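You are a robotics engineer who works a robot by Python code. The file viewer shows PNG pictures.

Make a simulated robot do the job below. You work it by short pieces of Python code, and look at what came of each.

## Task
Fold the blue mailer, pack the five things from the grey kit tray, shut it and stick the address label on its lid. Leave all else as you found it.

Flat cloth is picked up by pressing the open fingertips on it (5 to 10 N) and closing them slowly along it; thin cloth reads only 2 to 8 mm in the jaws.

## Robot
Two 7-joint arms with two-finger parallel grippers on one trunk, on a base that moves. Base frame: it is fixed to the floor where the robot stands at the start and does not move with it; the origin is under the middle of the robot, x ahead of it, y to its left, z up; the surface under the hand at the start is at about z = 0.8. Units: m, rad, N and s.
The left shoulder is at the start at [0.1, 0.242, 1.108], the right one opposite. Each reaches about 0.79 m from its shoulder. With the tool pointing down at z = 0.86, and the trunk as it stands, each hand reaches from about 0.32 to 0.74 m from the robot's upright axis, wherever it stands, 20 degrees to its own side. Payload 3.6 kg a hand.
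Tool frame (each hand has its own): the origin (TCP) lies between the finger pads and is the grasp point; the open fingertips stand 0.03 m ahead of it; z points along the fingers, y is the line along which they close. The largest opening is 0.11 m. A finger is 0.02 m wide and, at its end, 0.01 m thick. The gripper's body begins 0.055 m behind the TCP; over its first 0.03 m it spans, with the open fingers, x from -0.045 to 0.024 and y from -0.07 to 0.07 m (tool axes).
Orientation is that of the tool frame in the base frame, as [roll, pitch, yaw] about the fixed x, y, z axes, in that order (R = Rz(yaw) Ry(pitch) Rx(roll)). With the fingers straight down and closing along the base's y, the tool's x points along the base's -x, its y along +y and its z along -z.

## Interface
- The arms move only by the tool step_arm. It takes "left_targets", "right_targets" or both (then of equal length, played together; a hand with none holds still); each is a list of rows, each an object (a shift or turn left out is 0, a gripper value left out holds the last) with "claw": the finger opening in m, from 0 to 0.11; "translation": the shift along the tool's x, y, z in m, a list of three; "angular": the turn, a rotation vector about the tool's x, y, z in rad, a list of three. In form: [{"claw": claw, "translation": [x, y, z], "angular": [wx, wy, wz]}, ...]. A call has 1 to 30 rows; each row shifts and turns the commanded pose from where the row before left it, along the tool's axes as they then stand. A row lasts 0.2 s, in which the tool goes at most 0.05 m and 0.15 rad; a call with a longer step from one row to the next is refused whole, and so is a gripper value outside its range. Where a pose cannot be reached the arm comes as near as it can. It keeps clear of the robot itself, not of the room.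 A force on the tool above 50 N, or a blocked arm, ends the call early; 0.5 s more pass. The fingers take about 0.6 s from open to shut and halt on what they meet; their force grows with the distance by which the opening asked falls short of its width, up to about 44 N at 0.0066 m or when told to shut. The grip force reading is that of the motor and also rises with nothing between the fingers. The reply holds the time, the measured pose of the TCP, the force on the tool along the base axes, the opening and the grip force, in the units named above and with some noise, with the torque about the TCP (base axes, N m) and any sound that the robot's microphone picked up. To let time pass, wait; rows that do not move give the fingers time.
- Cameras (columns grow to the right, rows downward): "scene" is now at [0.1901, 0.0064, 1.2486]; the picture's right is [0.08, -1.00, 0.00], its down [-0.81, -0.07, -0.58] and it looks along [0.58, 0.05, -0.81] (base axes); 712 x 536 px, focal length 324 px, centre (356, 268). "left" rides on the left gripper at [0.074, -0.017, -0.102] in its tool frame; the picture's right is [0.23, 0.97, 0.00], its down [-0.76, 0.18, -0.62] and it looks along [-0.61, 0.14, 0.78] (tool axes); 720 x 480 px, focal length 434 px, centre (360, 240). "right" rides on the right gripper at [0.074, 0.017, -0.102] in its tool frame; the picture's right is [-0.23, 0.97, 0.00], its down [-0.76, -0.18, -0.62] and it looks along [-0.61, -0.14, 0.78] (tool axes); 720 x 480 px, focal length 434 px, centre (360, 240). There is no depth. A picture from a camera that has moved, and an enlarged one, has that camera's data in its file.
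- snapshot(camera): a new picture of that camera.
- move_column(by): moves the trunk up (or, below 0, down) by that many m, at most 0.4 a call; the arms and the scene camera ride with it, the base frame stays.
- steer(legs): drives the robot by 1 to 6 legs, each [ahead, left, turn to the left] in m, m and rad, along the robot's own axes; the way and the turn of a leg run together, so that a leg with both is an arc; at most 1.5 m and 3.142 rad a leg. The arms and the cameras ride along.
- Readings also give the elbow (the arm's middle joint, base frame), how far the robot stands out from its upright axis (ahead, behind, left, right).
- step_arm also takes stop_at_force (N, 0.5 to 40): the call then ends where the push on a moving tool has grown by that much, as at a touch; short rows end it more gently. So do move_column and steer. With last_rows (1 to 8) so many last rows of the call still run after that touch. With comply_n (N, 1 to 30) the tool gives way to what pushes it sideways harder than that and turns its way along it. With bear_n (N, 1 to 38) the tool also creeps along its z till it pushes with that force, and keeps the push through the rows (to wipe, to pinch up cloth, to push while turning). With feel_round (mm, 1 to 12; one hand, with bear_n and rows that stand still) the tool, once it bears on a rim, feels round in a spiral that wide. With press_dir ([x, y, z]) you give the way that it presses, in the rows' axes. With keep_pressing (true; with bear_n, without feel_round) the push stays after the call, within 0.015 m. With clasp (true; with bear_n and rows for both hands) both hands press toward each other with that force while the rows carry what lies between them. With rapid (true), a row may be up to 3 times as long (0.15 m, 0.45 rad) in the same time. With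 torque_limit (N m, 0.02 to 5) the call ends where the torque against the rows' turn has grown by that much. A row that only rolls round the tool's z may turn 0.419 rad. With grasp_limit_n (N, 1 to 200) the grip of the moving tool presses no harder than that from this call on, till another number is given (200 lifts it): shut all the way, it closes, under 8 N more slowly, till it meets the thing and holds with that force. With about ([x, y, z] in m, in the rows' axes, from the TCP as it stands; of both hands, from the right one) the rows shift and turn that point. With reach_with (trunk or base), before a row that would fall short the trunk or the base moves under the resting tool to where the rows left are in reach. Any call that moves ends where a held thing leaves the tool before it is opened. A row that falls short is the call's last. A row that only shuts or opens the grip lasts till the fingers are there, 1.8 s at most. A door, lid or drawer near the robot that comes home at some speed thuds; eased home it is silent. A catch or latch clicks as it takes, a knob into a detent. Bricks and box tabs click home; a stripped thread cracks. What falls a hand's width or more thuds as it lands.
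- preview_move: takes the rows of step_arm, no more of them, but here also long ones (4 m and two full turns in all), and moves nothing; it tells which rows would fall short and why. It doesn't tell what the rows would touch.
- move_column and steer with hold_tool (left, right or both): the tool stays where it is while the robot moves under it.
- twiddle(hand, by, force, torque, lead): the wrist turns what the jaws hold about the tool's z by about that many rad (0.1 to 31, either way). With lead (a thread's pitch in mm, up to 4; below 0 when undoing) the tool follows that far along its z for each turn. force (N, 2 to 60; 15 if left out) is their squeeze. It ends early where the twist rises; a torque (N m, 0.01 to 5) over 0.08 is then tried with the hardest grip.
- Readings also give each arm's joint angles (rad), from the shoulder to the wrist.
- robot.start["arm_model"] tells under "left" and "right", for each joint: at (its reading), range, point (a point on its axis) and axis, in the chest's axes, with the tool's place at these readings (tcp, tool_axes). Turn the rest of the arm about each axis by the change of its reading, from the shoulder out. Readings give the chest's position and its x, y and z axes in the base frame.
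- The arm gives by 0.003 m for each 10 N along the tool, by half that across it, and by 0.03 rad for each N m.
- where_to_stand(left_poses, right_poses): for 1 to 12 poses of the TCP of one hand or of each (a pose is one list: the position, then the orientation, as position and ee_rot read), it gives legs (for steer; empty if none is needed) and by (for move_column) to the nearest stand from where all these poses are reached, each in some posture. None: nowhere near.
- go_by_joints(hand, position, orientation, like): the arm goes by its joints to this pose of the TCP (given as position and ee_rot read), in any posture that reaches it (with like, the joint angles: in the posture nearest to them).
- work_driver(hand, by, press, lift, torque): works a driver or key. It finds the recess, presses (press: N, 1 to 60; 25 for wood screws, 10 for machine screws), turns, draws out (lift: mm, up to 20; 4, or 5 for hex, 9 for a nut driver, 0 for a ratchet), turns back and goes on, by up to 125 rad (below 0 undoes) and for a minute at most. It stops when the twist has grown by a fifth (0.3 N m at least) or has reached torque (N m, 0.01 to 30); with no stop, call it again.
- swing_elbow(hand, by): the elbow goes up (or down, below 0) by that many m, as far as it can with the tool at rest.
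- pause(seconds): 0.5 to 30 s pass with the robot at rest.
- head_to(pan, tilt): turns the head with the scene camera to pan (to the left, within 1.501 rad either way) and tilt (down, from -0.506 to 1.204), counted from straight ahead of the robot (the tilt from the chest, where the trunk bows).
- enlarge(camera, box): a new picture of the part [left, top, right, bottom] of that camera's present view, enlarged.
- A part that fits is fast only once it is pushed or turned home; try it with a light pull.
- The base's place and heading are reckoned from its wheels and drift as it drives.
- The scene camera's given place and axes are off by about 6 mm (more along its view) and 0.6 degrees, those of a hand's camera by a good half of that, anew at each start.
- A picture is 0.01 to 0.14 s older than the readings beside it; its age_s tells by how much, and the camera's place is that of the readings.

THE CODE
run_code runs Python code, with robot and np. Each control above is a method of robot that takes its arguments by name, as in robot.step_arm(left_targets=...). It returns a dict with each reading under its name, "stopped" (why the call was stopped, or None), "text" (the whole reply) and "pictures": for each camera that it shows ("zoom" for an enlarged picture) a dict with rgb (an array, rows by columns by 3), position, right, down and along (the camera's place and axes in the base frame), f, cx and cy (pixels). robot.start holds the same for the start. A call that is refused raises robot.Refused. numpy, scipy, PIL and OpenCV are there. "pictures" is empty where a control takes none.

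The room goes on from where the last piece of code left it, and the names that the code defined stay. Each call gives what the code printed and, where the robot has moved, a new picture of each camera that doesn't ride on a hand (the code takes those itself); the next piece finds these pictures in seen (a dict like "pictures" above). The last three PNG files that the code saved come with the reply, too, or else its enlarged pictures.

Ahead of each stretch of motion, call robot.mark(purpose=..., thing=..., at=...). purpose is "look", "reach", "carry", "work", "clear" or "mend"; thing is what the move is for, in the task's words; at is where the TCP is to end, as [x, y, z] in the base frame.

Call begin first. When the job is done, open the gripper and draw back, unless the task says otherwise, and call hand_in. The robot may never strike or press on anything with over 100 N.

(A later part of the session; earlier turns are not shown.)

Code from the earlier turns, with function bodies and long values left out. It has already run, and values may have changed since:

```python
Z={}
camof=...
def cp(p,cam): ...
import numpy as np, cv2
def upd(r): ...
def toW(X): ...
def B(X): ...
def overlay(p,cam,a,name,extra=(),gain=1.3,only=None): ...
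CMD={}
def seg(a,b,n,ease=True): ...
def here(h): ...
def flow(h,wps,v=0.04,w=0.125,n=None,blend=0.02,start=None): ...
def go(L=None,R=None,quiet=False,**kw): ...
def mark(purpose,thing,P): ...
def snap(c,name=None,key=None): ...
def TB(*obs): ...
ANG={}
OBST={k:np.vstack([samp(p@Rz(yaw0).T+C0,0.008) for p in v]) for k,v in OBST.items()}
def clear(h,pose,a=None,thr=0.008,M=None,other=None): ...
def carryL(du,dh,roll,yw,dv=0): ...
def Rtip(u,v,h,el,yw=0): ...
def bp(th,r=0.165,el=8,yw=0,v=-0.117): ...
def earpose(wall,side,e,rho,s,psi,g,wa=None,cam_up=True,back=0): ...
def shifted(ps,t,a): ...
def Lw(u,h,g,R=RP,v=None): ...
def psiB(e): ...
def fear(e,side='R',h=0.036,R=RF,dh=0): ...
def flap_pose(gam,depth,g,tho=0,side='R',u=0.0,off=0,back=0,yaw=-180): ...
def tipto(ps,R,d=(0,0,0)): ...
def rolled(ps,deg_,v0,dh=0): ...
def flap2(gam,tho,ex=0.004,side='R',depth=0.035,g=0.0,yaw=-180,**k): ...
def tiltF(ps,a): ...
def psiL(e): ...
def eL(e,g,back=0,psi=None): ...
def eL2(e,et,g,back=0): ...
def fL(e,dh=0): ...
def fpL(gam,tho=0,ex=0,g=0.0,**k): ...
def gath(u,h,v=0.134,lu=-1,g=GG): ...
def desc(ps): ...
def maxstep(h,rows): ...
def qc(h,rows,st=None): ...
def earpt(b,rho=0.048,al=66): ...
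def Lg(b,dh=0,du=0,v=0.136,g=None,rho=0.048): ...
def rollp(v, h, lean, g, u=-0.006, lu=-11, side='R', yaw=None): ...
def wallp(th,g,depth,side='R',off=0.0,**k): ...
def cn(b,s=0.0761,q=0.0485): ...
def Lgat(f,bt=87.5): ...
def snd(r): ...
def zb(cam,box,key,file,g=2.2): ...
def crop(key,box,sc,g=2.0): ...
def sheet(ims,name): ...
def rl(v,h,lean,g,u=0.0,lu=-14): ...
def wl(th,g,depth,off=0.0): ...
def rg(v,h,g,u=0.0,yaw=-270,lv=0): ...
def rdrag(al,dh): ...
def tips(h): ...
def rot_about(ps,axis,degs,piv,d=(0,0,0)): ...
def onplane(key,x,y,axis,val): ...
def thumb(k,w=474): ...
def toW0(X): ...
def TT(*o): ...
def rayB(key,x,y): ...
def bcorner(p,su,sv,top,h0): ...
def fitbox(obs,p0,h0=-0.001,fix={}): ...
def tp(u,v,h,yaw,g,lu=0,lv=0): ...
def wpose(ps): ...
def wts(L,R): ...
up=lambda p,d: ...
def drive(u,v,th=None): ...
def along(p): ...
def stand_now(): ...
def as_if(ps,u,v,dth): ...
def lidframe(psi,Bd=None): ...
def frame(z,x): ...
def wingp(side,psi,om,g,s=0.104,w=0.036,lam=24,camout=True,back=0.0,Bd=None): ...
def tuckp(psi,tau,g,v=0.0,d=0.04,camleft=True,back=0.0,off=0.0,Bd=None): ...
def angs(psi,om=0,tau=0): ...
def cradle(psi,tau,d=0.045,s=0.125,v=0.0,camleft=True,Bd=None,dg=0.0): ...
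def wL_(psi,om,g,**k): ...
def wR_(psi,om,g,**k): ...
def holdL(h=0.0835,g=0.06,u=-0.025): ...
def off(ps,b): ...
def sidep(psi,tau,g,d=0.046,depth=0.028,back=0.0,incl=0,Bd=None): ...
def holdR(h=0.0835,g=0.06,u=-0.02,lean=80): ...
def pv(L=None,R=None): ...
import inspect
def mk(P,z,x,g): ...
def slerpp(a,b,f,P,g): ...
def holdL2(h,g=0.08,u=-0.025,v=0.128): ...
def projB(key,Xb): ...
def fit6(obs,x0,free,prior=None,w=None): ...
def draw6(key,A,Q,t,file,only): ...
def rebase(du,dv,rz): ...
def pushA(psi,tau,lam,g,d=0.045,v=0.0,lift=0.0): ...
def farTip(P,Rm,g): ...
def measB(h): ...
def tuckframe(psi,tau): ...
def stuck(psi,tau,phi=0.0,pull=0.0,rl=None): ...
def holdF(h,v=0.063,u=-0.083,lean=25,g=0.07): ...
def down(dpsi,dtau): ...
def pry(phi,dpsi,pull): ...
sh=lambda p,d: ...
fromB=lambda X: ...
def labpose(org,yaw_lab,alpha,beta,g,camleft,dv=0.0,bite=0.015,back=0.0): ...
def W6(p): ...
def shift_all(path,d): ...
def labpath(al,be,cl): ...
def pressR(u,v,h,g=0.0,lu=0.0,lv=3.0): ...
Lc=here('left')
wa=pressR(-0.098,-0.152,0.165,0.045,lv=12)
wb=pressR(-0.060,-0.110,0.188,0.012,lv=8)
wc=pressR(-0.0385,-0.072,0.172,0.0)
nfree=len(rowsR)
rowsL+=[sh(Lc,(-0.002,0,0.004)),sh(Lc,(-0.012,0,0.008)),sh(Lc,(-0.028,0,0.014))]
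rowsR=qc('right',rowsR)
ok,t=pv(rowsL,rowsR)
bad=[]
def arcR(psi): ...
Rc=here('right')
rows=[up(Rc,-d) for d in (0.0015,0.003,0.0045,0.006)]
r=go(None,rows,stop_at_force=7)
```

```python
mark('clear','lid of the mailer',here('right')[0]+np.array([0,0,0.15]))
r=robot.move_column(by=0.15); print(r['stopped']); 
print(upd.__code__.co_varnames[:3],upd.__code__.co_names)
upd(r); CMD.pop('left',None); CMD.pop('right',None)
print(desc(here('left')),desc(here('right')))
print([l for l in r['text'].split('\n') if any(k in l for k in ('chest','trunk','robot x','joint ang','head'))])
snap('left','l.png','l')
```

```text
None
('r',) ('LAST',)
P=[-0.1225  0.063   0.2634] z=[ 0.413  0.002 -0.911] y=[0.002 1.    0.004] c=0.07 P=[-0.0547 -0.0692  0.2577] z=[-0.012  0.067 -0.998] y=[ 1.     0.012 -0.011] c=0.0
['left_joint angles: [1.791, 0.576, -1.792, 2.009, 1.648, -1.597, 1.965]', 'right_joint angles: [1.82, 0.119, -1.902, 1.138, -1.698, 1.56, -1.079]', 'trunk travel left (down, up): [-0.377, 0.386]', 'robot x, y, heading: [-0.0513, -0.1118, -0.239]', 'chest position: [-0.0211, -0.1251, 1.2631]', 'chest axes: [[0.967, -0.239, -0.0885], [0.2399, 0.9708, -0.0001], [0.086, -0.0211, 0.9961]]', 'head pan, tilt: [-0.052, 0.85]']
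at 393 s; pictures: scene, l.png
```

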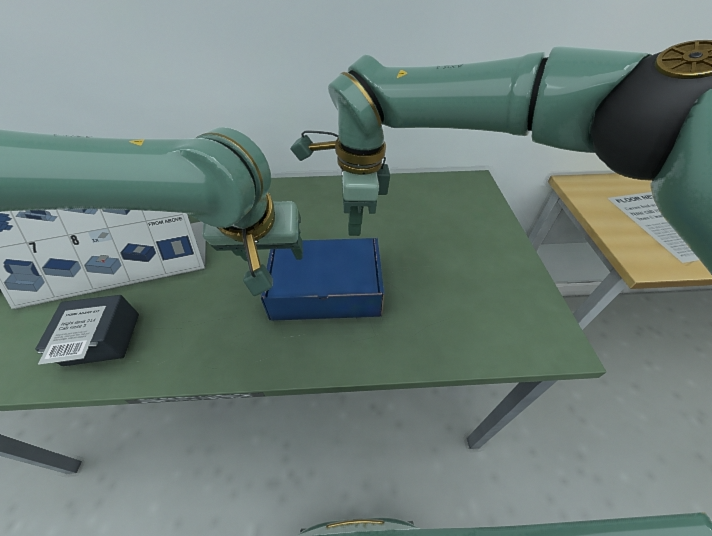

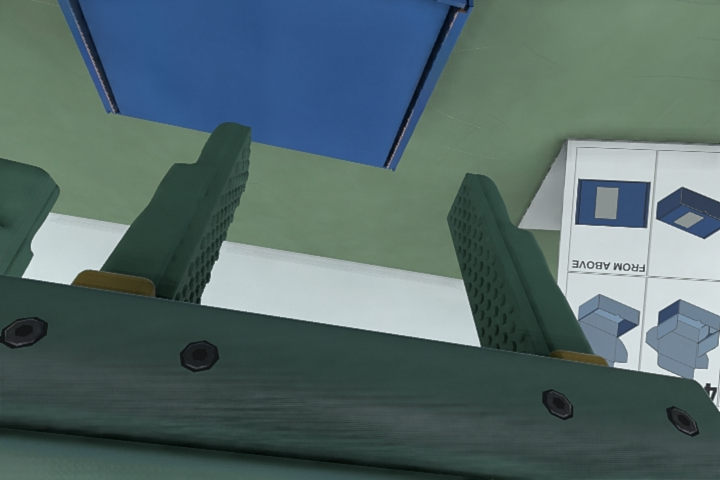

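```python
zb('scene',[245,215,405,335],'zs','zs.png',1.6)
zb('scene',[25,280,145,370],'zlab','zlab.png',1.0)
zb('scene',[0,200,210,310],'zc','zc.png',1.0)
```

```text
at 393 s; pictures: zs.png, zlab.png, zc.png
```

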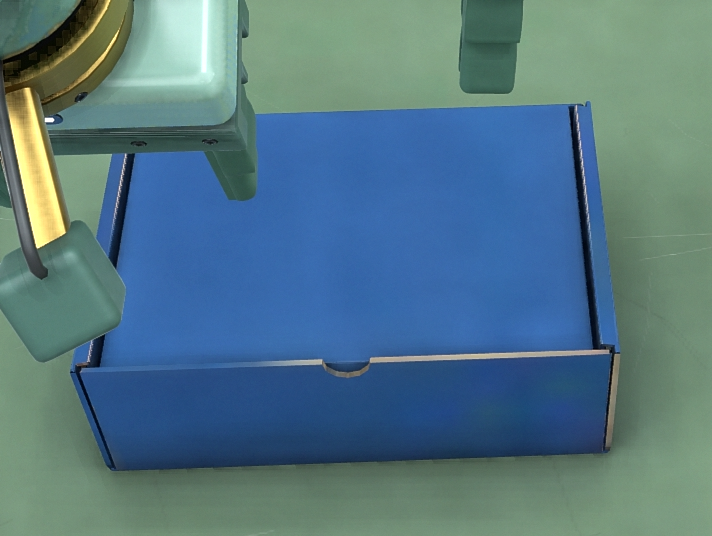

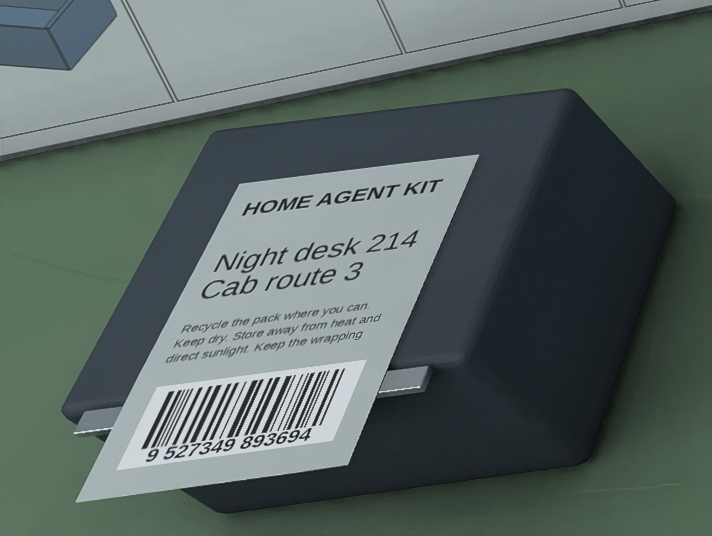

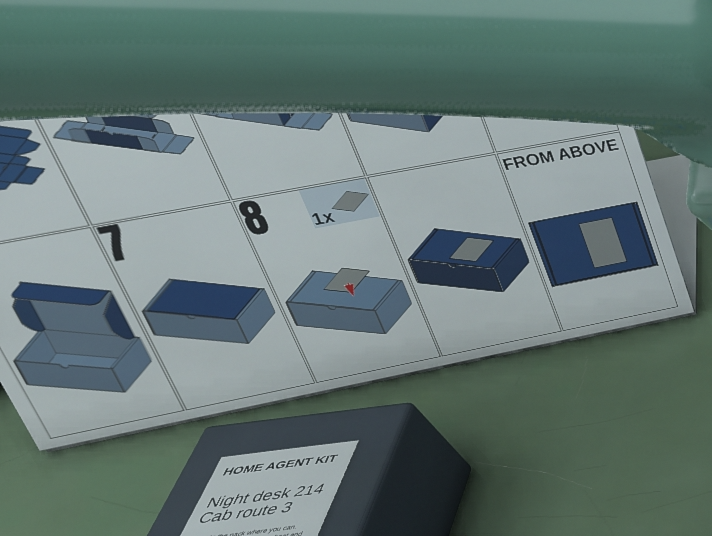

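```python
ANG.update(lid=89.5,tuck=92)
for hh in (0.070,0.074,0.078):
    Lb=np.array([onplane('zlab',x,y,2,hh) for x,y in [(76,502),(348,465),(479,154),(238,184)]])
    print(hh,np.round(Lb[:,:2],4).tolist(),np.round([np.linalg.norm(Lb[i]-Lb[(i+1)%4]) for i in range(4)],4))
print('bar',[np.round(onplane('zlab',x,y,2,0.073),4).tolist() for x,y in [(76,435),(423,388),(428,367)]])
print('disp top',[np.round(onplane('zlab',x,y,2,0.073),4).tolist() for x,y in [(62,410),(466,362),(570,90),(215,131)]])
print('disp foot',[np.round(onplane('zlab',x,y,2,0.0),4).tolist() for x,y in [(221,513),(590,462),(677,205)]])
obs=[('zs',80,368,'F',1),('zs',610,350,'F',2),('zs',604,451,'F',3),('zs',114,468,'F',0),('zs',619,352,'oR',2),('zs',590,102,'oR',1),('zs',71,371,'oL',2)]
fit6(obs,dict(psi=90),['du','dv','dh','rz']); fit6(obs,dict(psi=90),['du','dv','rz'])
fit6([('l',394,171,'oL',1),('l',107,113,'oR',1),('l',474,6,'oL',2)],dict(psi=90),['du','dv','rz'])
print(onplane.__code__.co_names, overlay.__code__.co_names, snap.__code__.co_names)
print(np.round(onplane('zs',610,350,2,0.0816),4),np.round(onplane('zs',80,368,2,0.0816),4))
```

```text
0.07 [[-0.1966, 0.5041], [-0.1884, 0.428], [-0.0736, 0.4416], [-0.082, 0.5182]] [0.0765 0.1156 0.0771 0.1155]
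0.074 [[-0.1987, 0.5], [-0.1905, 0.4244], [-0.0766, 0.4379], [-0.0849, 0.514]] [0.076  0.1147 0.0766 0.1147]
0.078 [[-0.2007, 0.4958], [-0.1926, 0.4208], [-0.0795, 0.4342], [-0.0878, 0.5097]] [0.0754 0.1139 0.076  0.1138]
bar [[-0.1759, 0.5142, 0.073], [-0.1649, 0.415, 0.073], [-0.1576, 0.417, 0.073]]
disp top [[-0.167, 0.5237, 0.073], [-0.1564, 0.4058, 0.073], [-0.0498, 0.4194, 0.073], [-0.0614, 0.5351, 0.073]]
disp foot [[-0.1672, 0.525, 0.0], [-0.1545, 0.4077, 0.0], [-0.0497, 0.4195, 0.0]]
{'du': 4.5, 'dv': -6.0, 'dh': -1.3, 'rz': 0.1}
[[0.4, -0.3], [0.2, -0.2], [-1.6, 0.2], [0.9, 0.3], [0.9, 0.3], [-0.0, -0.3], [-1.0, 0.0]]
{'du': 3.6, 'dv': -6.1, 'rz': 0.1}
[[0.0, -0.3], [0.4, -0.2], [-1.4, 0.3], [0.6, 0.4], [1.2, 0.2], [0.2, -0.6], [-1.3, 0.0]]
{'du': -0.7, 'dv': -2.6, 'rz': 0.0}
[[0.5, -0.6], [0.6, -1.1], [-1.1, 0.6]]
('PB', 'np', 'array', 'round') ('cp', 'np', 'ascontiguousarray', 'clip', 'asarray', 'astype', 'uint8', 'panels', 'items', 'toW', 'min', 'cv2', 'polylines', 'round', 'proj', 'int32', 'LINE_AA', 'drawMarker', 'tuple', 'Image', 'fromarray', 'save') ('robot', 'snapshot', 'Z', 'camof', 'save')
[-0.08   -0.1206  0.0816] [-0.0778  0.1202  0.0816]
at 393 s; pictures: none, as the robot has not moved
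```

```python
print([np.round(onplane('l',x,y,2,0.0833),4).tolist() for x,y in [(394,171),(107,113),(474,6)]])
LO=(-0.1946,0.4622,0.074); YL=6.85
Lc=here('left'); Rc=here('right')
for be in (12,18):
  for al in (0,-12):
    for cl in (True,False):
        pre_=labpose(LO,YL,al,be,0.045,cl,back=0.045,bite=0.014); pk=labpose(LO,YL,al,be,0,cl,bite=0.014)
        mid=slerpp(Lc,pre_,0.55,(-0.19,0.29,0.20),0.055); pl=labpose((-0.0575,-0.0205,0.096),0,al,be,0,cl,bite=0.014)
        path=[mid,pre_,pk,sh(pk,(-0.02,0,0.04)),slerpp(pk,pl,0.3,(-0.15,0.3,0.16),0),up(pl,0.04),pl,labpose((-0.0575,-0.0205,0.096),0,al,be,0,cl,back=0.04)]
        ok,t=pv(path,None); print(be,al,cl,ok,t[17:200])
for lu,lv in [(0,3),(15,10),(25,10),(30,20),(40,20)]:
    path=[pressR(0.04,-0.02,0.12,lu=lu,lv=lv),pressR(0.045,0.01,0.08,lu=lu,lv=lv),pressR(-0.045,0.01,0.08,lu=lu,lv=lv)]
    print(lu,lv,pv(None,path)[1][17:220])
```

```text
[[0.0805, 0.122, 0.0833], [0.08, -0.1237, 0.0833], [-0.0838, 0.1232, 0.0833]]
12 0 True True every row is in reach
12 0 False True every row is in reach
12 -12 True True every row is in reach
12 -12 False False left hand would fall short: row 2, 3, 4, 5, 6, 7, 8 (row 2: joint 3, 7 at its end (1 is at the shoulder); short by 0.166 m and 0.593 rad; another posture of the arm reaches the last p
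18 0 True True every row is in reach
18 0 False True every row is in reach
18 -12 True True every row is in reach
18 -12 False False left hand would fall short: row 2, 3, 4, 5, 6, 7, 8 (row 2: joint 3, 7 at its end (1 is at the shoulder); short by 0.136 m and 0.489 rad; another posture of the arm reaches the last p
0 3 right hand would fall short: row 1, 2, 3 (row 1: the arm is stretched; short by 0.061 m and 0.0 rad; another posture of the arm reaches the last pose; with reach_with the robot looks for a place from whi
15 10 right hand would fall short: row 2 (row 2: the arm is stretched; short by 0.034 m and 0.0 rad; the last pose is in reach with the trunk moved by -0.1 m; with reach_with the robot looks for a place from w
25 10 right hand would fall short: row 3 (row 3: the arm would meet the other arm; short by 0.044 m and 0.0 rad; the last pose is in reach with the trunk moved by 0.05 m; with reach_with the robot looks for a 
30 20 every row is in reach
40 20 every row is in reach
at 393 s; pictures: scene
```

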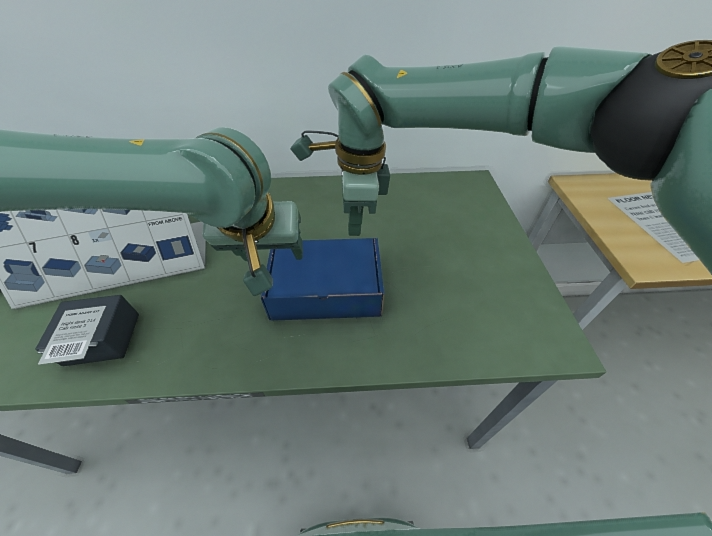

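```python
BE=12
pre_=labpose(LO,YL,0,BE,0.04,True,back=0.038,bite=0.014)
mid=slerpp(Lc,pre_,0.5,(-0.185,0.26,0.215),0.055); via=slerpp(Lc,pre_,0.93,(-0.258,0.425,0.118),0.04)
rows=qc('left',flow('left',[mid,via,pre_],v=0.04,w=0.125,blend=0.03))
ok,t=pv(rows,None); print(len(rows),t)
OBST['printer']=np.array([toW(np.array([a,b,c])) for a in np.linspace(-0.2,-0.05,11) for b in np.linspace(0.405,0.535,9) for c in (0.04,0.074) if a>-0.175 or (c>0.07 and 0.42<b<0.505)])
bad=[(i,clear('left',p,ANG,thr=0.008,other=Rc)) for i,p in enumerate(rows)]; bad=[b for b in bad if b[1]]; print(bad)
if ok and not bad:
    mark('reach','address label',pre_[0])
    r=go(rows,None); snd(r)
    snap('left','l.png','l'); zb('scene',[0,280,160,400],'zlab','zlab.png',1.2)
```

```text
16 preview: 16 rows: every row is in reach
[]
t 397.1 stopped: None
  left B [-0.2458  0.4542  0.0901] F [ 0.1 -0.5 -0.7] gap 0.0401 gf 0.1 q [ 0.99  1.42 -2.18  1.75 -0.84 -1.37  1.59]
   stops so far : 3, the hardest at 68 N
   left err mm [ 0.9 -1.7  2. ] deg [ 0.2 -0.5 -0.4]
at 397 s; pictures: scene, l.png, zlab.png
```

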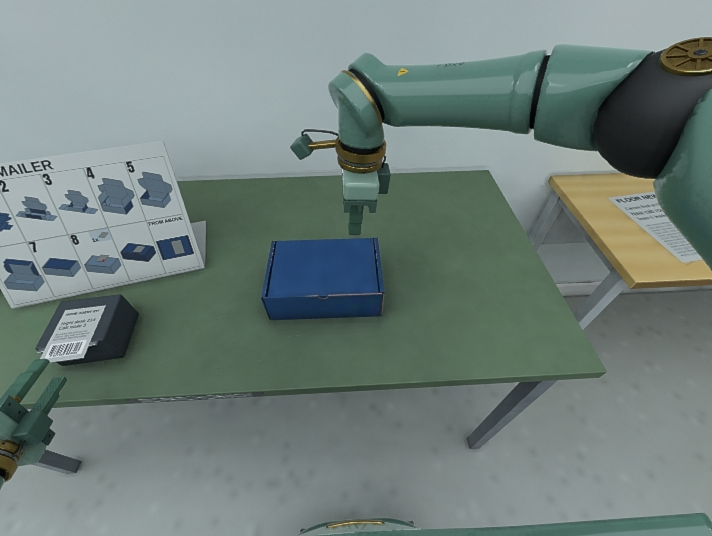

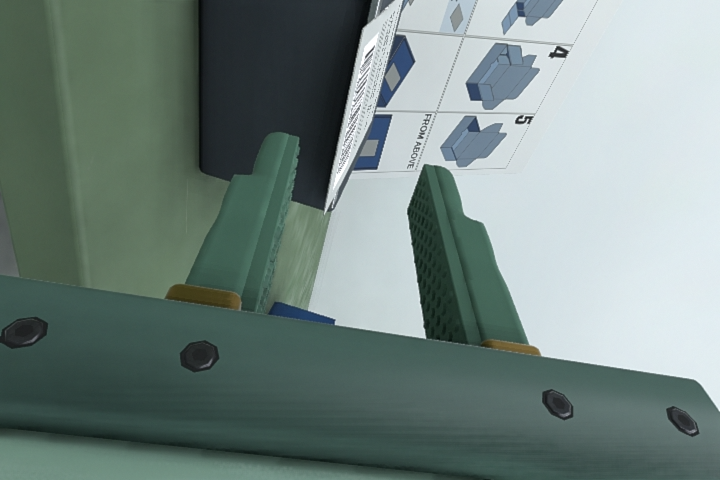

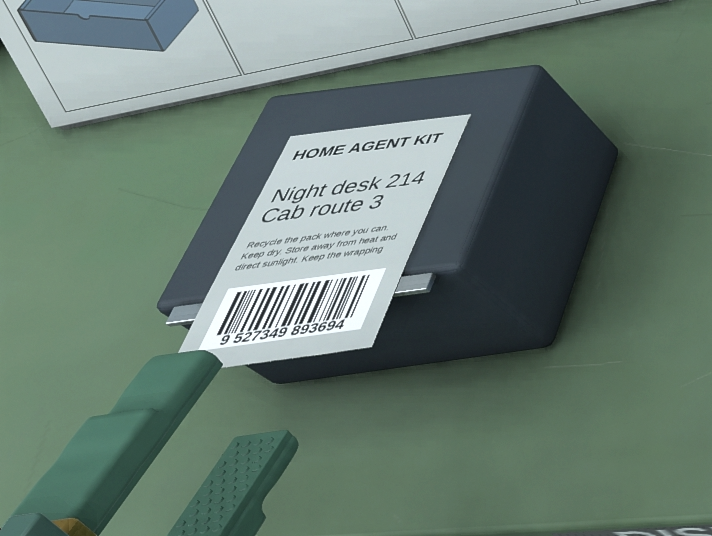

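```python
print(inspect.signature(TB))
def ray(key,x,y):
    a=np.array(onplane(key,x,y,1,0.3)); b=np.array(onplane(key,x,y,1,0.5)); d=b-a
    return a,d/np.linalg.norm(d)
def tri(*o):
    A_=np.zeros((3,3)); b_=np.zeros(3); R_=[ray(*x) for x in o]
    for p,d in R_: M=np.eye(3)-np.outer(d,d); A_+=M; b_+=M@p
    X=np.linalg.solve(A_,b_); return np.round(X,4),[round(float(np.linalg.norm(np.cross(X-p,d)))*1000,1) for p,d in R_]
print('NR',tri(('l',325,214),('zlab',372,347)))
print('NL',np.round(onplane('l',362,21,1,0.500),4),np.round(onplane('l',362,21,0,-0.1987),4))
print('NR',np.round(onplane('l',325,214,1,0.4244),4))
print([np.round(onplane('zlab',x,y,2,0.074),4).tolist() for x,y in [(372,347),(471,114),(290,137)]])
zb('left',[290,0,470,240],'zl','zl.png',1.0)
```

```text
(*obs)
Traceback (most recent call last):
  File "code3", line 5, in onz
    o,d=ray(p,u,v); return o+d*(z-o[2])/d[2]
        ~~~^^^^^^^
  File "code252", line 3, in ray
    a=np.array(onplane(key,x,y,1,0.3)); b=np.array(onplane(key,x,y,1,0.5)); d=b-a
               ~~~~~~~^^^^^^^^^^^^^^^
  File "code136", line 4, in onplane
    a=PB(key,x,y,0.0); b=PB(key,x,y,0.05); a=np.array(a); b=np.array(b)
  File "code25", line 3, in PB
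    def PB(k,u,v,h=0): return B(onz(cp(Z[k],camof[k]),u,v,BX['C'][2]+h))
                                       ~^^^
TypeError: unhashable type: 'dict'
at 397 s; pictures: none, as the robot has not moved
```

```python
def ray(p,u,v):
    d=np.array(p['along'])+np.array(p['right'])*(u-p['cx'])/p['f']+np.array(p['down'])*(v-p['cy'])/p['f']
    return np.array(p['position'],float),d/np.linalg.norm(d)
def tri3(*o):
    A_=np.zeros((3,3)); b_=np.zeros(3); R_=[ray(cp(Z[k],camof[k]),x,y) for k,x,y in o]
    for p,d in R_: M=np.eye(3)-np.outer(d,d); A_+=M; b_+=M@p
    X=np.linalg.solve(A_,b_); return np.round(B(X),4),[round(float(np.linalg.norm(np.cross(X-p,d)))*1000,1) for p,d in R_]
print('NR',tri3(('l',325,214),('zlab',372,347)))
print('NL',np.round(onplane('l',362,21,1,0.500),4),np.round(onplane('l',362,21,0,-0.1987),4))
print('NR',np.round(onplane('l',325,214,1,0.4244),4))
print([np.round(onplane('zlab',x,y,2,0.074),4).tolist() for x,y in [(372,347),(471,114),(290,137)]])
zb('left',[290,0,470,240],'zl','zl.png',1.0)
```

```text
NR (array([-0.1901,  0.4252,  0.0732]), [0.1, 0.1])
NL [-0.1767  0.5     0.0684] [-0.1987  0.5019  0.0716]
NR [-0.1885  0.4244  0.0731]
[[-0.1906, 0.4244, 0.074], [-0.0767, 0.4376, 0.074], [-0.0853, 0.5136, 0.074]]
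at 397 s; pictures: zl.png
```

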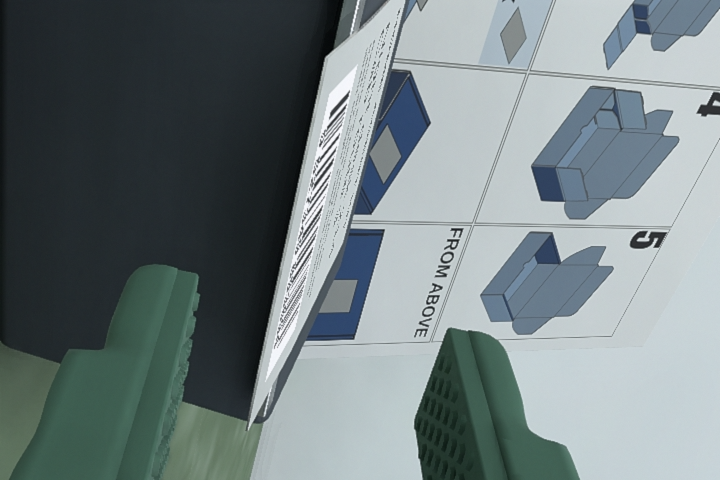

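```python
LO=(-0.1946-0.0005,0.4626+0.0015,0.0717)
a=here('left'); pk=labpose(LO,YL,0,BE,0.024,True,bite=0.014)
rows=qc('left',seg(a,pk,4))+[(pk[0],pk[1],0.0)]
mark('reach','address label',pk[0])
r=go(rows,None); snd(r)
print(r['left_wrist_force'])
snap('left','l.png','l'); zb('scene',[0,280,160,400],'zlab','zlab.png',1.2)
```

```text
t 398.7 stopped: None
  left B [-0.2101  0.4613  0.0828] F [-0.4  0.8  8. ] gap 0.0 gf 44.0 q [ 1.    1.34 -2.14  1.64 -0.82 -1.31  1.61]
   stops so far : 3, the hardest at 68 N
   left err mm [ 0.3 -1.   4.8] deg [ 0.3 -1.2 -0.1]
[-0.2, 0.9, 8.0]
at 399 s; pictures: scene, l.png, zlab.png
```

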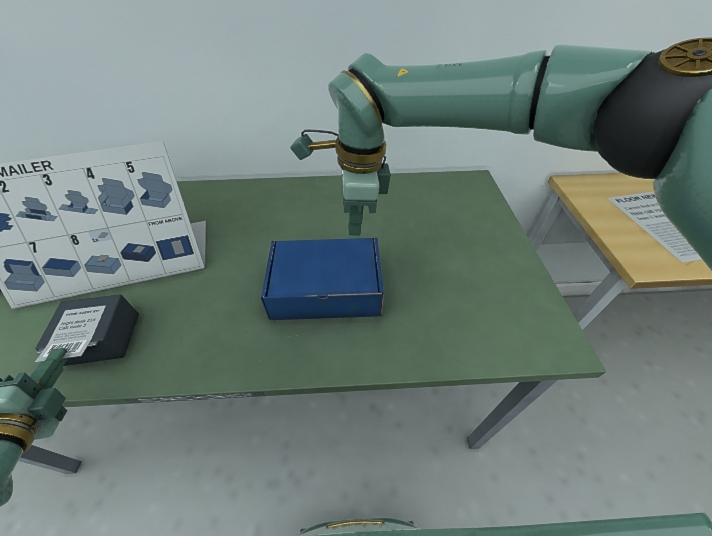

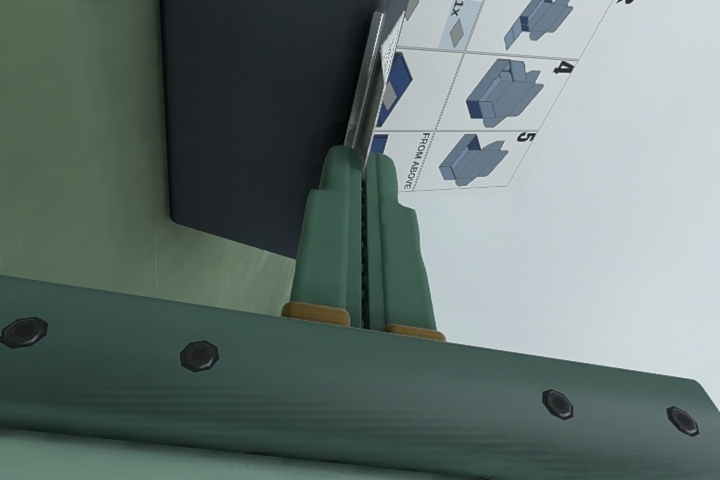

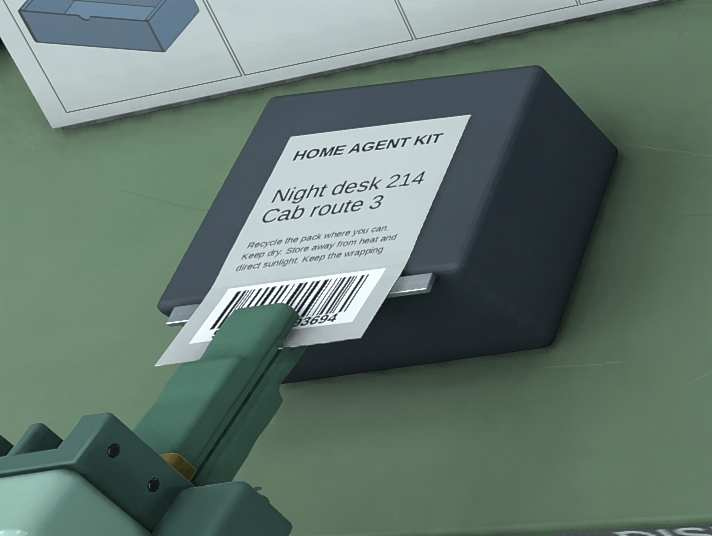

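```python
a=here('left')
rows=[sh(a,d) for d in [(0,0,0.004),(-0.0005,0,0.010),(-0.002,0,0.018),(-0.004,-0.0005,0.028),(-0.008,-0.001,0.040),(-0.012,-0.0015,0.052)]]
mark('carry','address label',rows[-1][0])
r=go(rows,None,stop_at_force=20); snd(r)
print(r['left_wrist_force'])
snap('left','l.png','l'); zb('scene',[0,260,160,380],'zlab','zlab.png',1.2)
```

```text
t 401.3 stopped: None
  left B [-0.2222  0.4597  0.1338] F [-0.3  0.1 -0.1] gap 0.0 gf 43.6 q [ 1.08  1.53 -2.1   1.85 -0.88 -1.16  1.46]
   stops so far : 3, the hardest at 68 N
   left err mm [ 0.1 -1.   3.9] deg [ 0.1 -0.4 -0. ]
[-0.3, 0.2, -0.1]
at 401 s; pictures: scene, l.png, zlab.png
```

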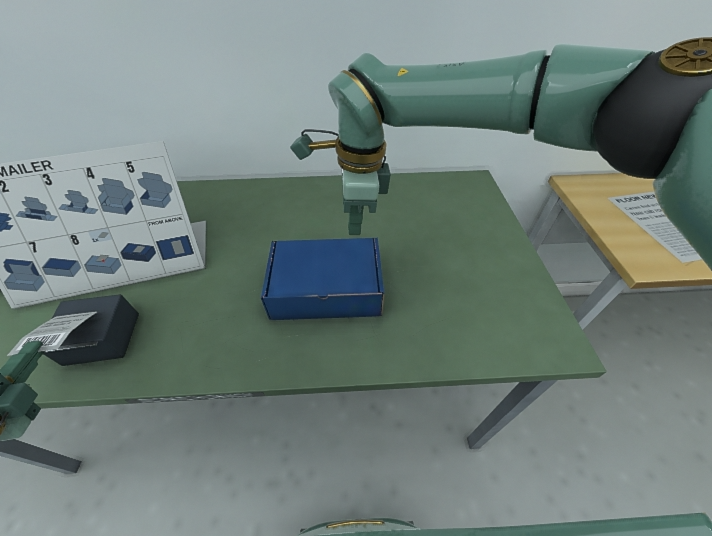

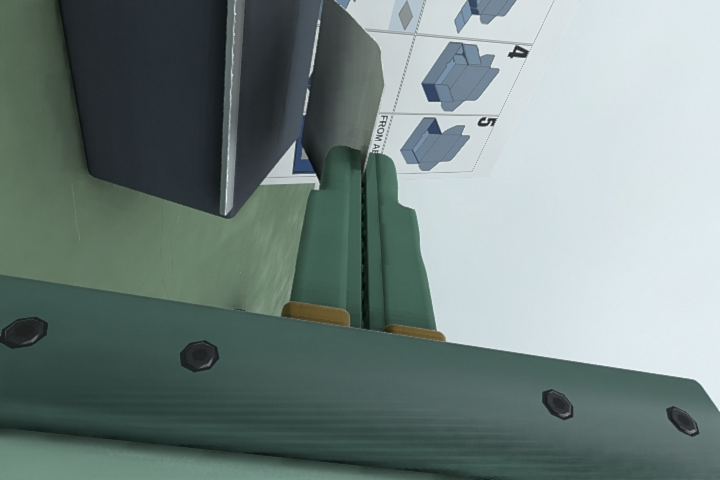

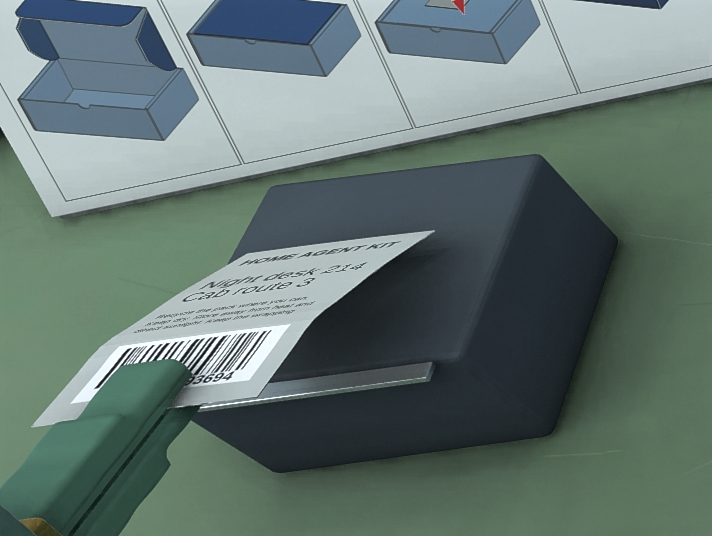

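```python
zb('left',[250,0,460,200],'zl','zl.png',1.5)
print(np.round(here('left')[0]+0.03*here('left')[1][:,2],4))
for hh in (0.075,0.08,0.085,0.09):
    X=onplane('zlab',435,231,2,hh); q=cp(Z['zl'],'left'); d=np.array(toW(np.array(X)))-np.array(q['position']); zz=d@np.array(q['along'])
    print(hh,np.round(X,4),round(q['cx']+q['f']*(d@np.array(q['right']))/zz),round(q['cy']+q['f']*(d@np.array(q['down']))/zz))
```

```text
[-0.1932  0.4643  0.1237]
0.075 [-0.0918  0.4457  0.075 ] 205 272
0.08 [-0.0954  0.441   0.08  ] 217 301
0.085 [-0.099   0.4363  0.085 ] 230 331
0.09 [-0.1025  0.4316  0.09  ] 242 360
at 401 s; pictures: zl.png
```

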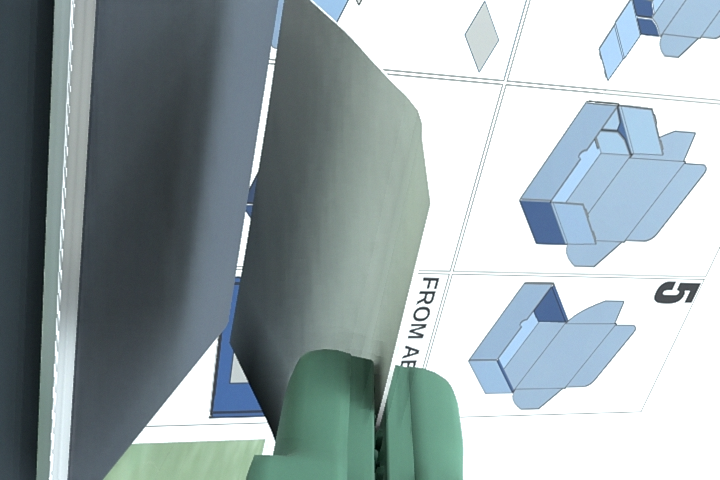

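```python
Lc=here('left'); Rc=here('right')
def placeL(u,h,v=-0.0205,be=BE,g=0.0,yaw=0.0):
    return labpose((u,v,h),yaw,0,be,g,True,bite=0.0)
def dab(u,h,v=-0.0205,lu=25,camfar=True,g=0.036):
    l=np.radians(lu); z=np.array([np.sin(l),0,-np.cos(l)]); Rm=frame(z,np.array([1.0 if camfar else -1.0,0,0]))
    low=np.array([u,v,h]); dn=Rm[:,0]*(-1 if Rm[2,0]>0 else 1)      # u,h give the lower tip edge
    return (low-0.01*dn-0.03*z,Rm,g)
for lu in (15,25,35):
  for cf in (True,False):
    path=[dab(0.04,0.14,lu=lu,camfar=cf),dab(0.04,0.079,lu=lu,camfar=cf),dab(0.0,0.079,lu=lu,camfar=cf),dab(-0.045,0.079,lu=lu,camfar=cf)]
    print(lu,cf,pv(None,path)[1][17:170]); print('    ',clear('right',path[1],ANG,thr=0.03,other=placeL(-0.0425,0.095,g=0.02)))
```

```text
15 True right hand would fall short: row 1, 2 (row 1: the arm is stretched; short by 0.013 m and 0.14 rad; another posture of the arm reaches the last pose; with
     ['tip+/B 22', 'tip-/B 22', 'tip+/lid -2', 'fing+/lid 28', 'tip-/lid -2', 'fing-/lid 28']
15 False right hand would fall short: row 1, 2 (row 1: joint 2 at its end (1 is at the shoulder); short by 0.022 m and 0.227 rad; another posture of the arm reach
     ['tip+/B 22', 'tip-/B 22', 'tip+/lid -2', 'fing+/lid 28', 'tip-/lid -2', 'fing-/lid 28', 'cam/O:body 22']
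25 True every row is in reach
     ['tip+/B 23', 'tip-/B 23', 'tip+/lid -2', 'fing+/lid 27', 'tip-/lid -2', 'fing-/lid 27', 'motor/O:tip+ 26']
25 False every row is in reach
     ['tip+/B 23', 'tip-/B 23', 'tip+/lid -2', 'fing+/lid 27', 'tip-/lid -2', 'fing-/lid 27', 'cam/O:fing+ 13', 'cam/O:brk+ 9', 'cam/O:body -4', 'cam/O:motor 28']
35 True every row is in reach
     ['tip+/B 26', 'tip-/B 26', 'tip+/lid -1', 'fing+/lid 24', 'tip-/lid -1', 'fing-/lid 24', 'brk+/O:tip+ 27', 'brk-/O:tip+ 27', 'body/O:tip+ 27', 'motor/O:tip+ 11', 'motor/O:fing+ 21']
35 False every row is in reach
     ['tip+/B 26', 'tip-/B 26', 'tip+/lid -1', 'fing+/lid 24', 'tip-/lid -1', 'fing-/lid 24', 'cam/O:tip+ 22', 'cam/O:fing+ -10', 'cam/O:brk+ -13', 'cam/O:fing- 22', 'cam/O:brk- 25', 'cam/O:body -7', 'cam/O:motor 17']
at 401 s; pictures: scene
```

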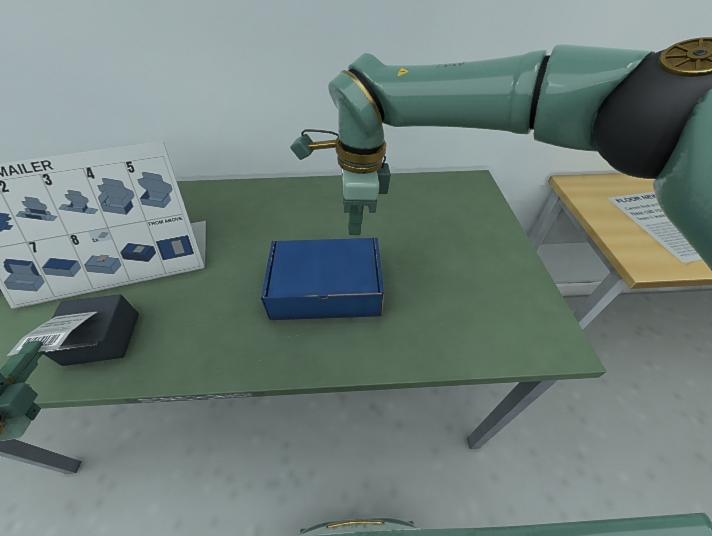

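```python
hov=placeL(-0.031,0.135)
w1=slerpp(Lc,hov,0.1,(-0.205,0.40,0.165),0.0); w2=slerpp(Lc,hov,0.6,(-0.145,0.16,0.170),0.0); w3=slerpp(Lc,hov,0.95,(-0.072,0.0,0.155),0.0)
rowsL=flow('left',[w1,w2,w3,hov],v=0.036,w=0.1,blend=0.03)
rh=dab(0.05,0.175,v=-0.025)
rowsR=seg(Rc,rh,len(rowsL)-2)+[rh]*2
rowsR=qc('right',rowsR)
ok,t=pv(rowsL,rowsR); print(len(rowsL),t,maxstep('left',rowsL),maxstep('right',rowsR))
bad=[(i,clear('left',p,ANG,thr=0.015,other=q)) for i,(p,q) in enumerate(zip(rowsL,rowsR))]; bad=[b for b in bad if b[1]]; print(bad)
print(pv([hov,placeL(-0.0425,0.095),placeL(-0.0425,0.095)],[rh,dab(0.045,0.13),dab(0.04,0.079)])[1])
```

```text
17 preview: 17 rows: every row is in reach [0.035 0.008] [0.01  0.135]
[]
preview: 3 rows: every row is in reach
at 401 s; pictures: scene
```

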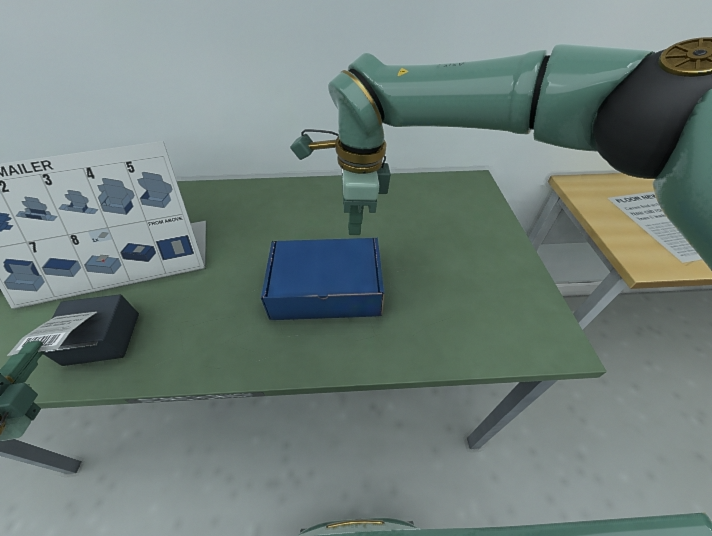

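```python
hov=placeL(-0.031,0.139)
w3=slerpp(Lc,hov,0.95,(-0.072,0.0,0.160),0.0)
rowsL=flow('left',[w1,w2,w3,hov],n=17,blend=0.03)
mark('carry','address label',placeL(-0.0425,0.095)[0])
r=go(rowsL,rowsR); snd(r)
snap('left','l.png','l'); snap('right','r.png','r'); zb('scene',[245,215,405,335],'zs','zs.png',1.3)
```

```text
t 405.3 stopped: None
  left B [-0.0613 -0.0219  0.1481] F [-0.   0.1 -0.4] gap 0.0 gf 43.7 q [ 1.08  0.26 -1.78  1.6   0.1  -1.71  0.8 ]
  right B [ 0.0461 -0.0263  0.207 ] F [-0.1 -0.4  1.1] gap 0.0358 gf 0.1 q [ 1.61 -0.16 -1.89  0.68 -2.07  1.26  0.62]
   stops so far : 3, the hardest at 68 N
   left err mm [-1.  -1.4  2.8] deg [ 0.  -0.4  0.1]
   right err mm [-0.2 -1.3  0.6] deg [ 0.1  0.  -0.2]
at 405 s; pictures: scene, l.png, r.png, zs.png
```

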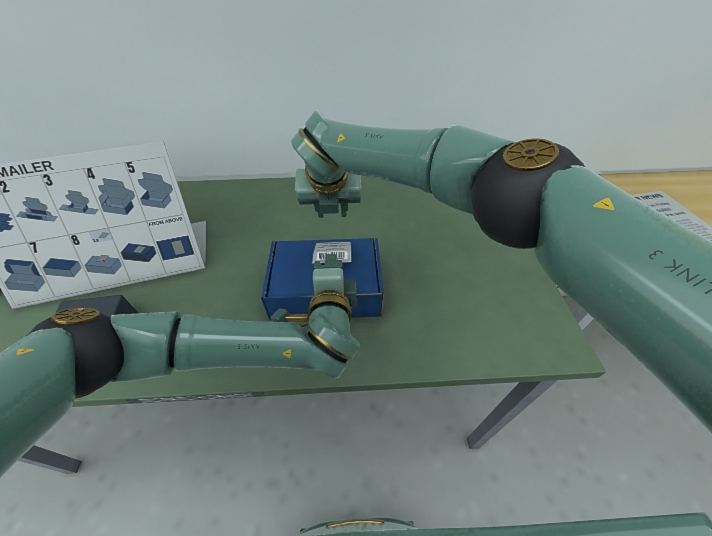

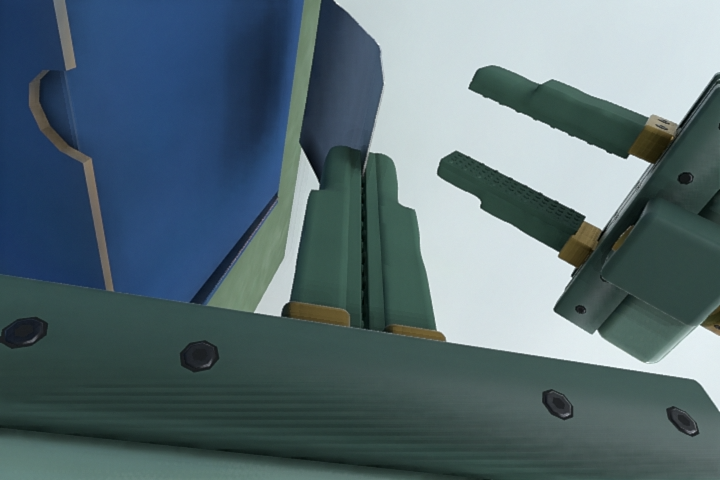

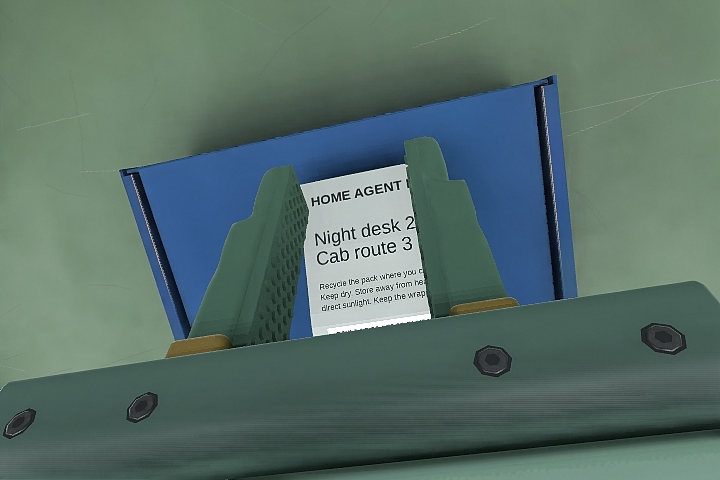

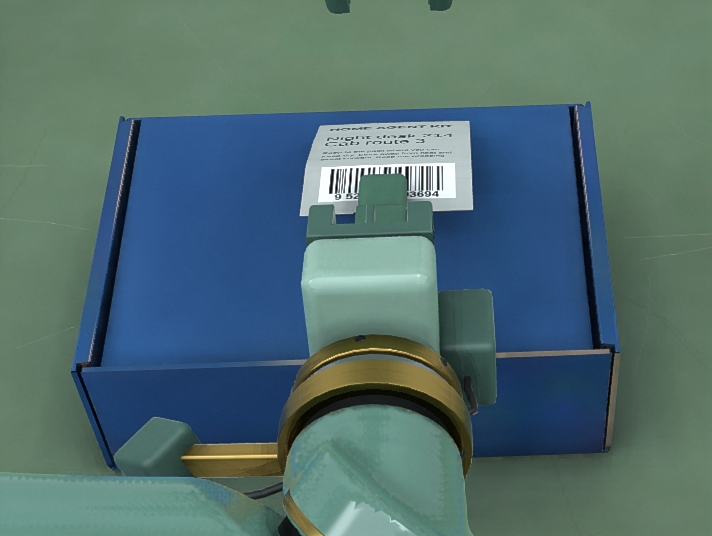

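```python
print('FL',tri3(('r',300,184),('zs',320,124)))
print('FR',tri3(('l',301,143),('zs',469,121)))
print('near',[np.round(onplane('zs',x,y,2,0.145),4).tolist() for x,y in [(300,216),(473,209)]])
print('far@.1',[np.round(onplane('zs',x,y,2,0.101),4).tolist() for x,y in [(320,124),(469,121)]])
print('box scene',[np.round(onplane('zs',x,y,2,0.0833),4).tolist() for x,y in [(120,116),(590,102),(619,352),(71,371)]])
print('box right cam',[np.round(onplane('r',x,y,2,0.0833),4).tolist() for x,y in [(119,170),(556,76)]])
print('label far edge right cam',[np.round(onplane('r',x,y,2,0.101),4).tolist() for x,y in [(300,184),(404,164)]])
```

```text
FL (array([0.055 , 0.0136, 0.1007]), [0.9, 0.9])
FR (array([ 0.0539, -0.0607,  0.1006]), [0.4, 0.4])
near [[-0.0478, 0.015, 0.145], [-0.0477, -0.0606, 0.145]]
far@.1 [[0.055, 0.0145, 0.101], [0.0531, -0.061, 0.101]]
box scene [[0.0852, 0.1228, 0.0833], [0.0823, -0.1257, 0.0833], [-0.0828, -0.1245, 0.0833], [-0.0807, 0.1237, 0.0833]]
box right cam [[0.0831, 0.1214, 0.0833], [0.0808, -0.1266, 0.0833]]
label far edge right cam [[0.0549, 0.0125, 0.101], [0.0541, -0.043, 0.101]]
at 405 s; pictures: none, as the robot has not moved
```

```python
VL=-0.019
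rowsL=[placeL(u,h,v=VL) for u,h in [(-0.0285,0.133),(-0.027,0.126),(-0.027,0.1215),(-0.031,0.115),(-0.035,0.108),(-0.0375,0.101),(-0.0385,0.096),(-0.0388,0.094)]]
rowsR=seg(here('right'),dab(0.044,0.112,v=-0.0205),8)
rowsR+=[dab(0.043,h,v=-0.0205) for h in (0.099,0.089,0.084,0.081,0.0785)]
rowsL+=[rowsL[-1]]*5
ok,t=pv(rowsL,rowsR); print(t)
bad=[(i,[x for x in clear('left',p,ANG,thr=0.012,other=q) if 'O:' in x]) for i,(p,q) in enumerate(zip(rowsL,rowsR))]; bad=[b for b in bad if b[1]]; print(bad,clear('left',rowsL[-1],ANG,thr=0.008))
if ok and not bad:
    mark('carry','address label',rowsL[-1][0])
    r=go(rowsL,rowsR); snd(r)
    print(r['left_wrist_force'],r['right_wrist_force'])
    snap('left','l.png','l'); snap('right','r.png','r'); zb('scene',[245,215,405,335],'zs','zs.png',1.3)
```

```text
preview: 13 rows: every row is in reach
[] ['fing-/F 4', 'tip-/lid 2', 'fing-/lid 3', 'fing-/tuck 4']
t 408.2 stopped: None
  left B [-0.0671 -0.019   0.1036] F [ 2.8 -0.1 -0.3] gap 0.0 gf 43.4 q [ 1.03  0.23 -1.84  1.48  0.02 -1.66  0.88]
  right B [ 0.0401 -0.0213  0.1139] F [-5.7 -2.3 12.6] gap 0.0358 gf 0.2 q [ 1.37 -0.38 -1.95  0.2  -1.95  1.07  0.46]
   stops so far : 3, the hardest at 68 N
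   left err mm [1.1 0.  3.3] deg [ 0.1 -0.3  0.1]
   right err mm [ 0.7 -0.8  4. ] deg [ 0.  -0.1 -0.3]
[2.7, -0.8, -0.3] [-6.1, -0.8, 12.6]
at 408 s; pictures: scene, l.png, r.png, zs.png
```

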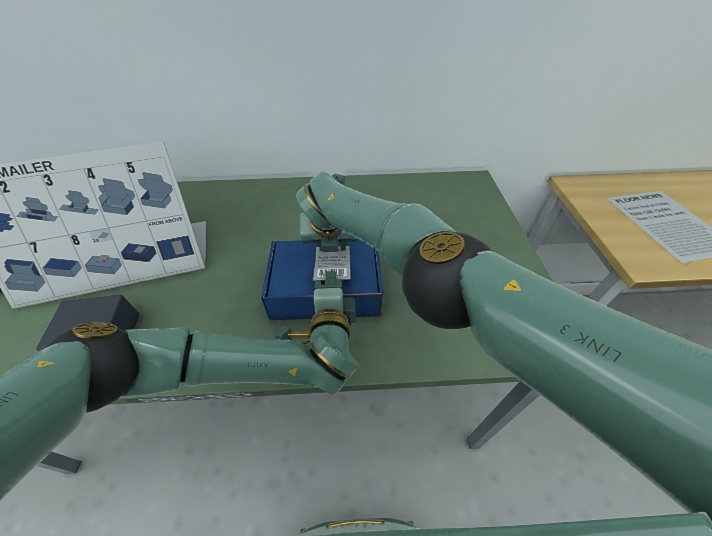

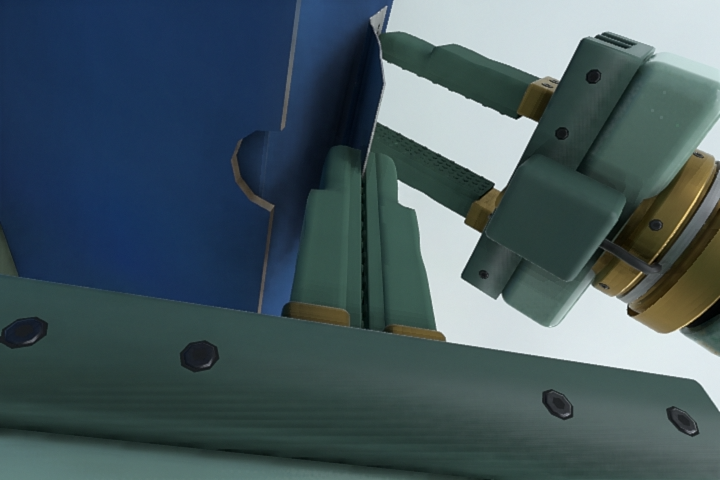

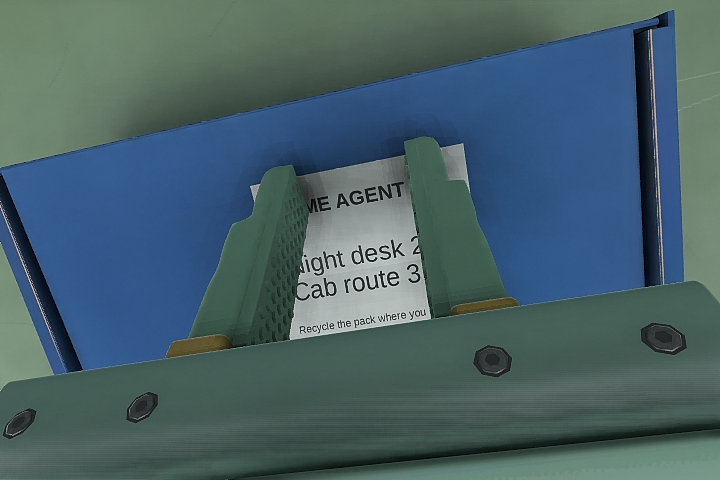

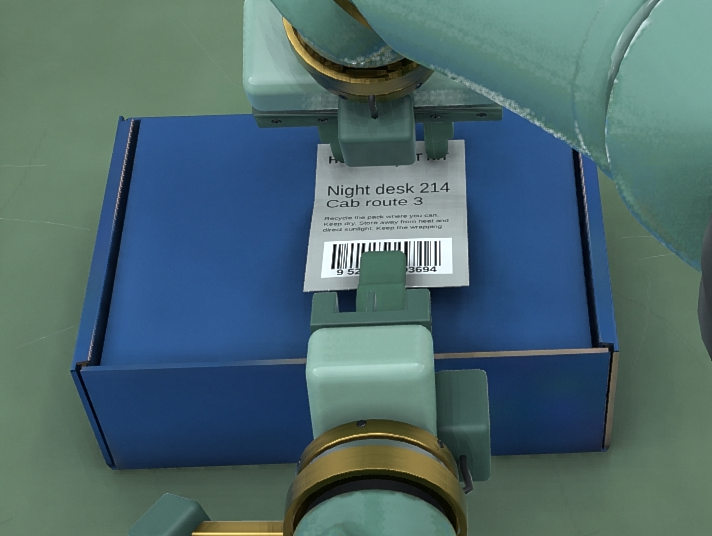

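```python
a=here('left')
rows=[(a[0]+np.array([0,0,0.002]),a[1],0.010),(a[0]+np.array([-0.002,0,0.002]),a[1],0.010),(a[0]+np.array([-0.012,0,0.0025]),a[1],0.010),(a[0]+np.array([-0.028,0,0.005]),a[1],0.010),(a[0]+np.array([-0.042,0,0.009]),a[1],0.010)]
mark('clear','address label',rows[-1][0])
r=go(rows,None); snd(r)
print(r['left_wrist_force'],r['right_wrist_force'])
snap('left','l.png','l'); zb('scene',[245,215,405,335],'zs','zs.png',1.3)
```

```text
t 410.4 stopped: None
  left B [-0.1107 -0.0204  0.1112] F [-0.1 -0.5 -0.7] gap 0.01 gf 0.0 q [ 0.97  0.27 -1.82  1.64  0.03 -1.82  0.88]
   stops so far : 3, the hardest at 68 N
   left err mm [-0.5 -1.4  2. ] deg [ 0.  -0.4  0.1]
[-0.2, -0.5, -0.7] [-4.8, -0.5, 12.6]
at 410 s; pictures: scene, l.png, zs.png
```

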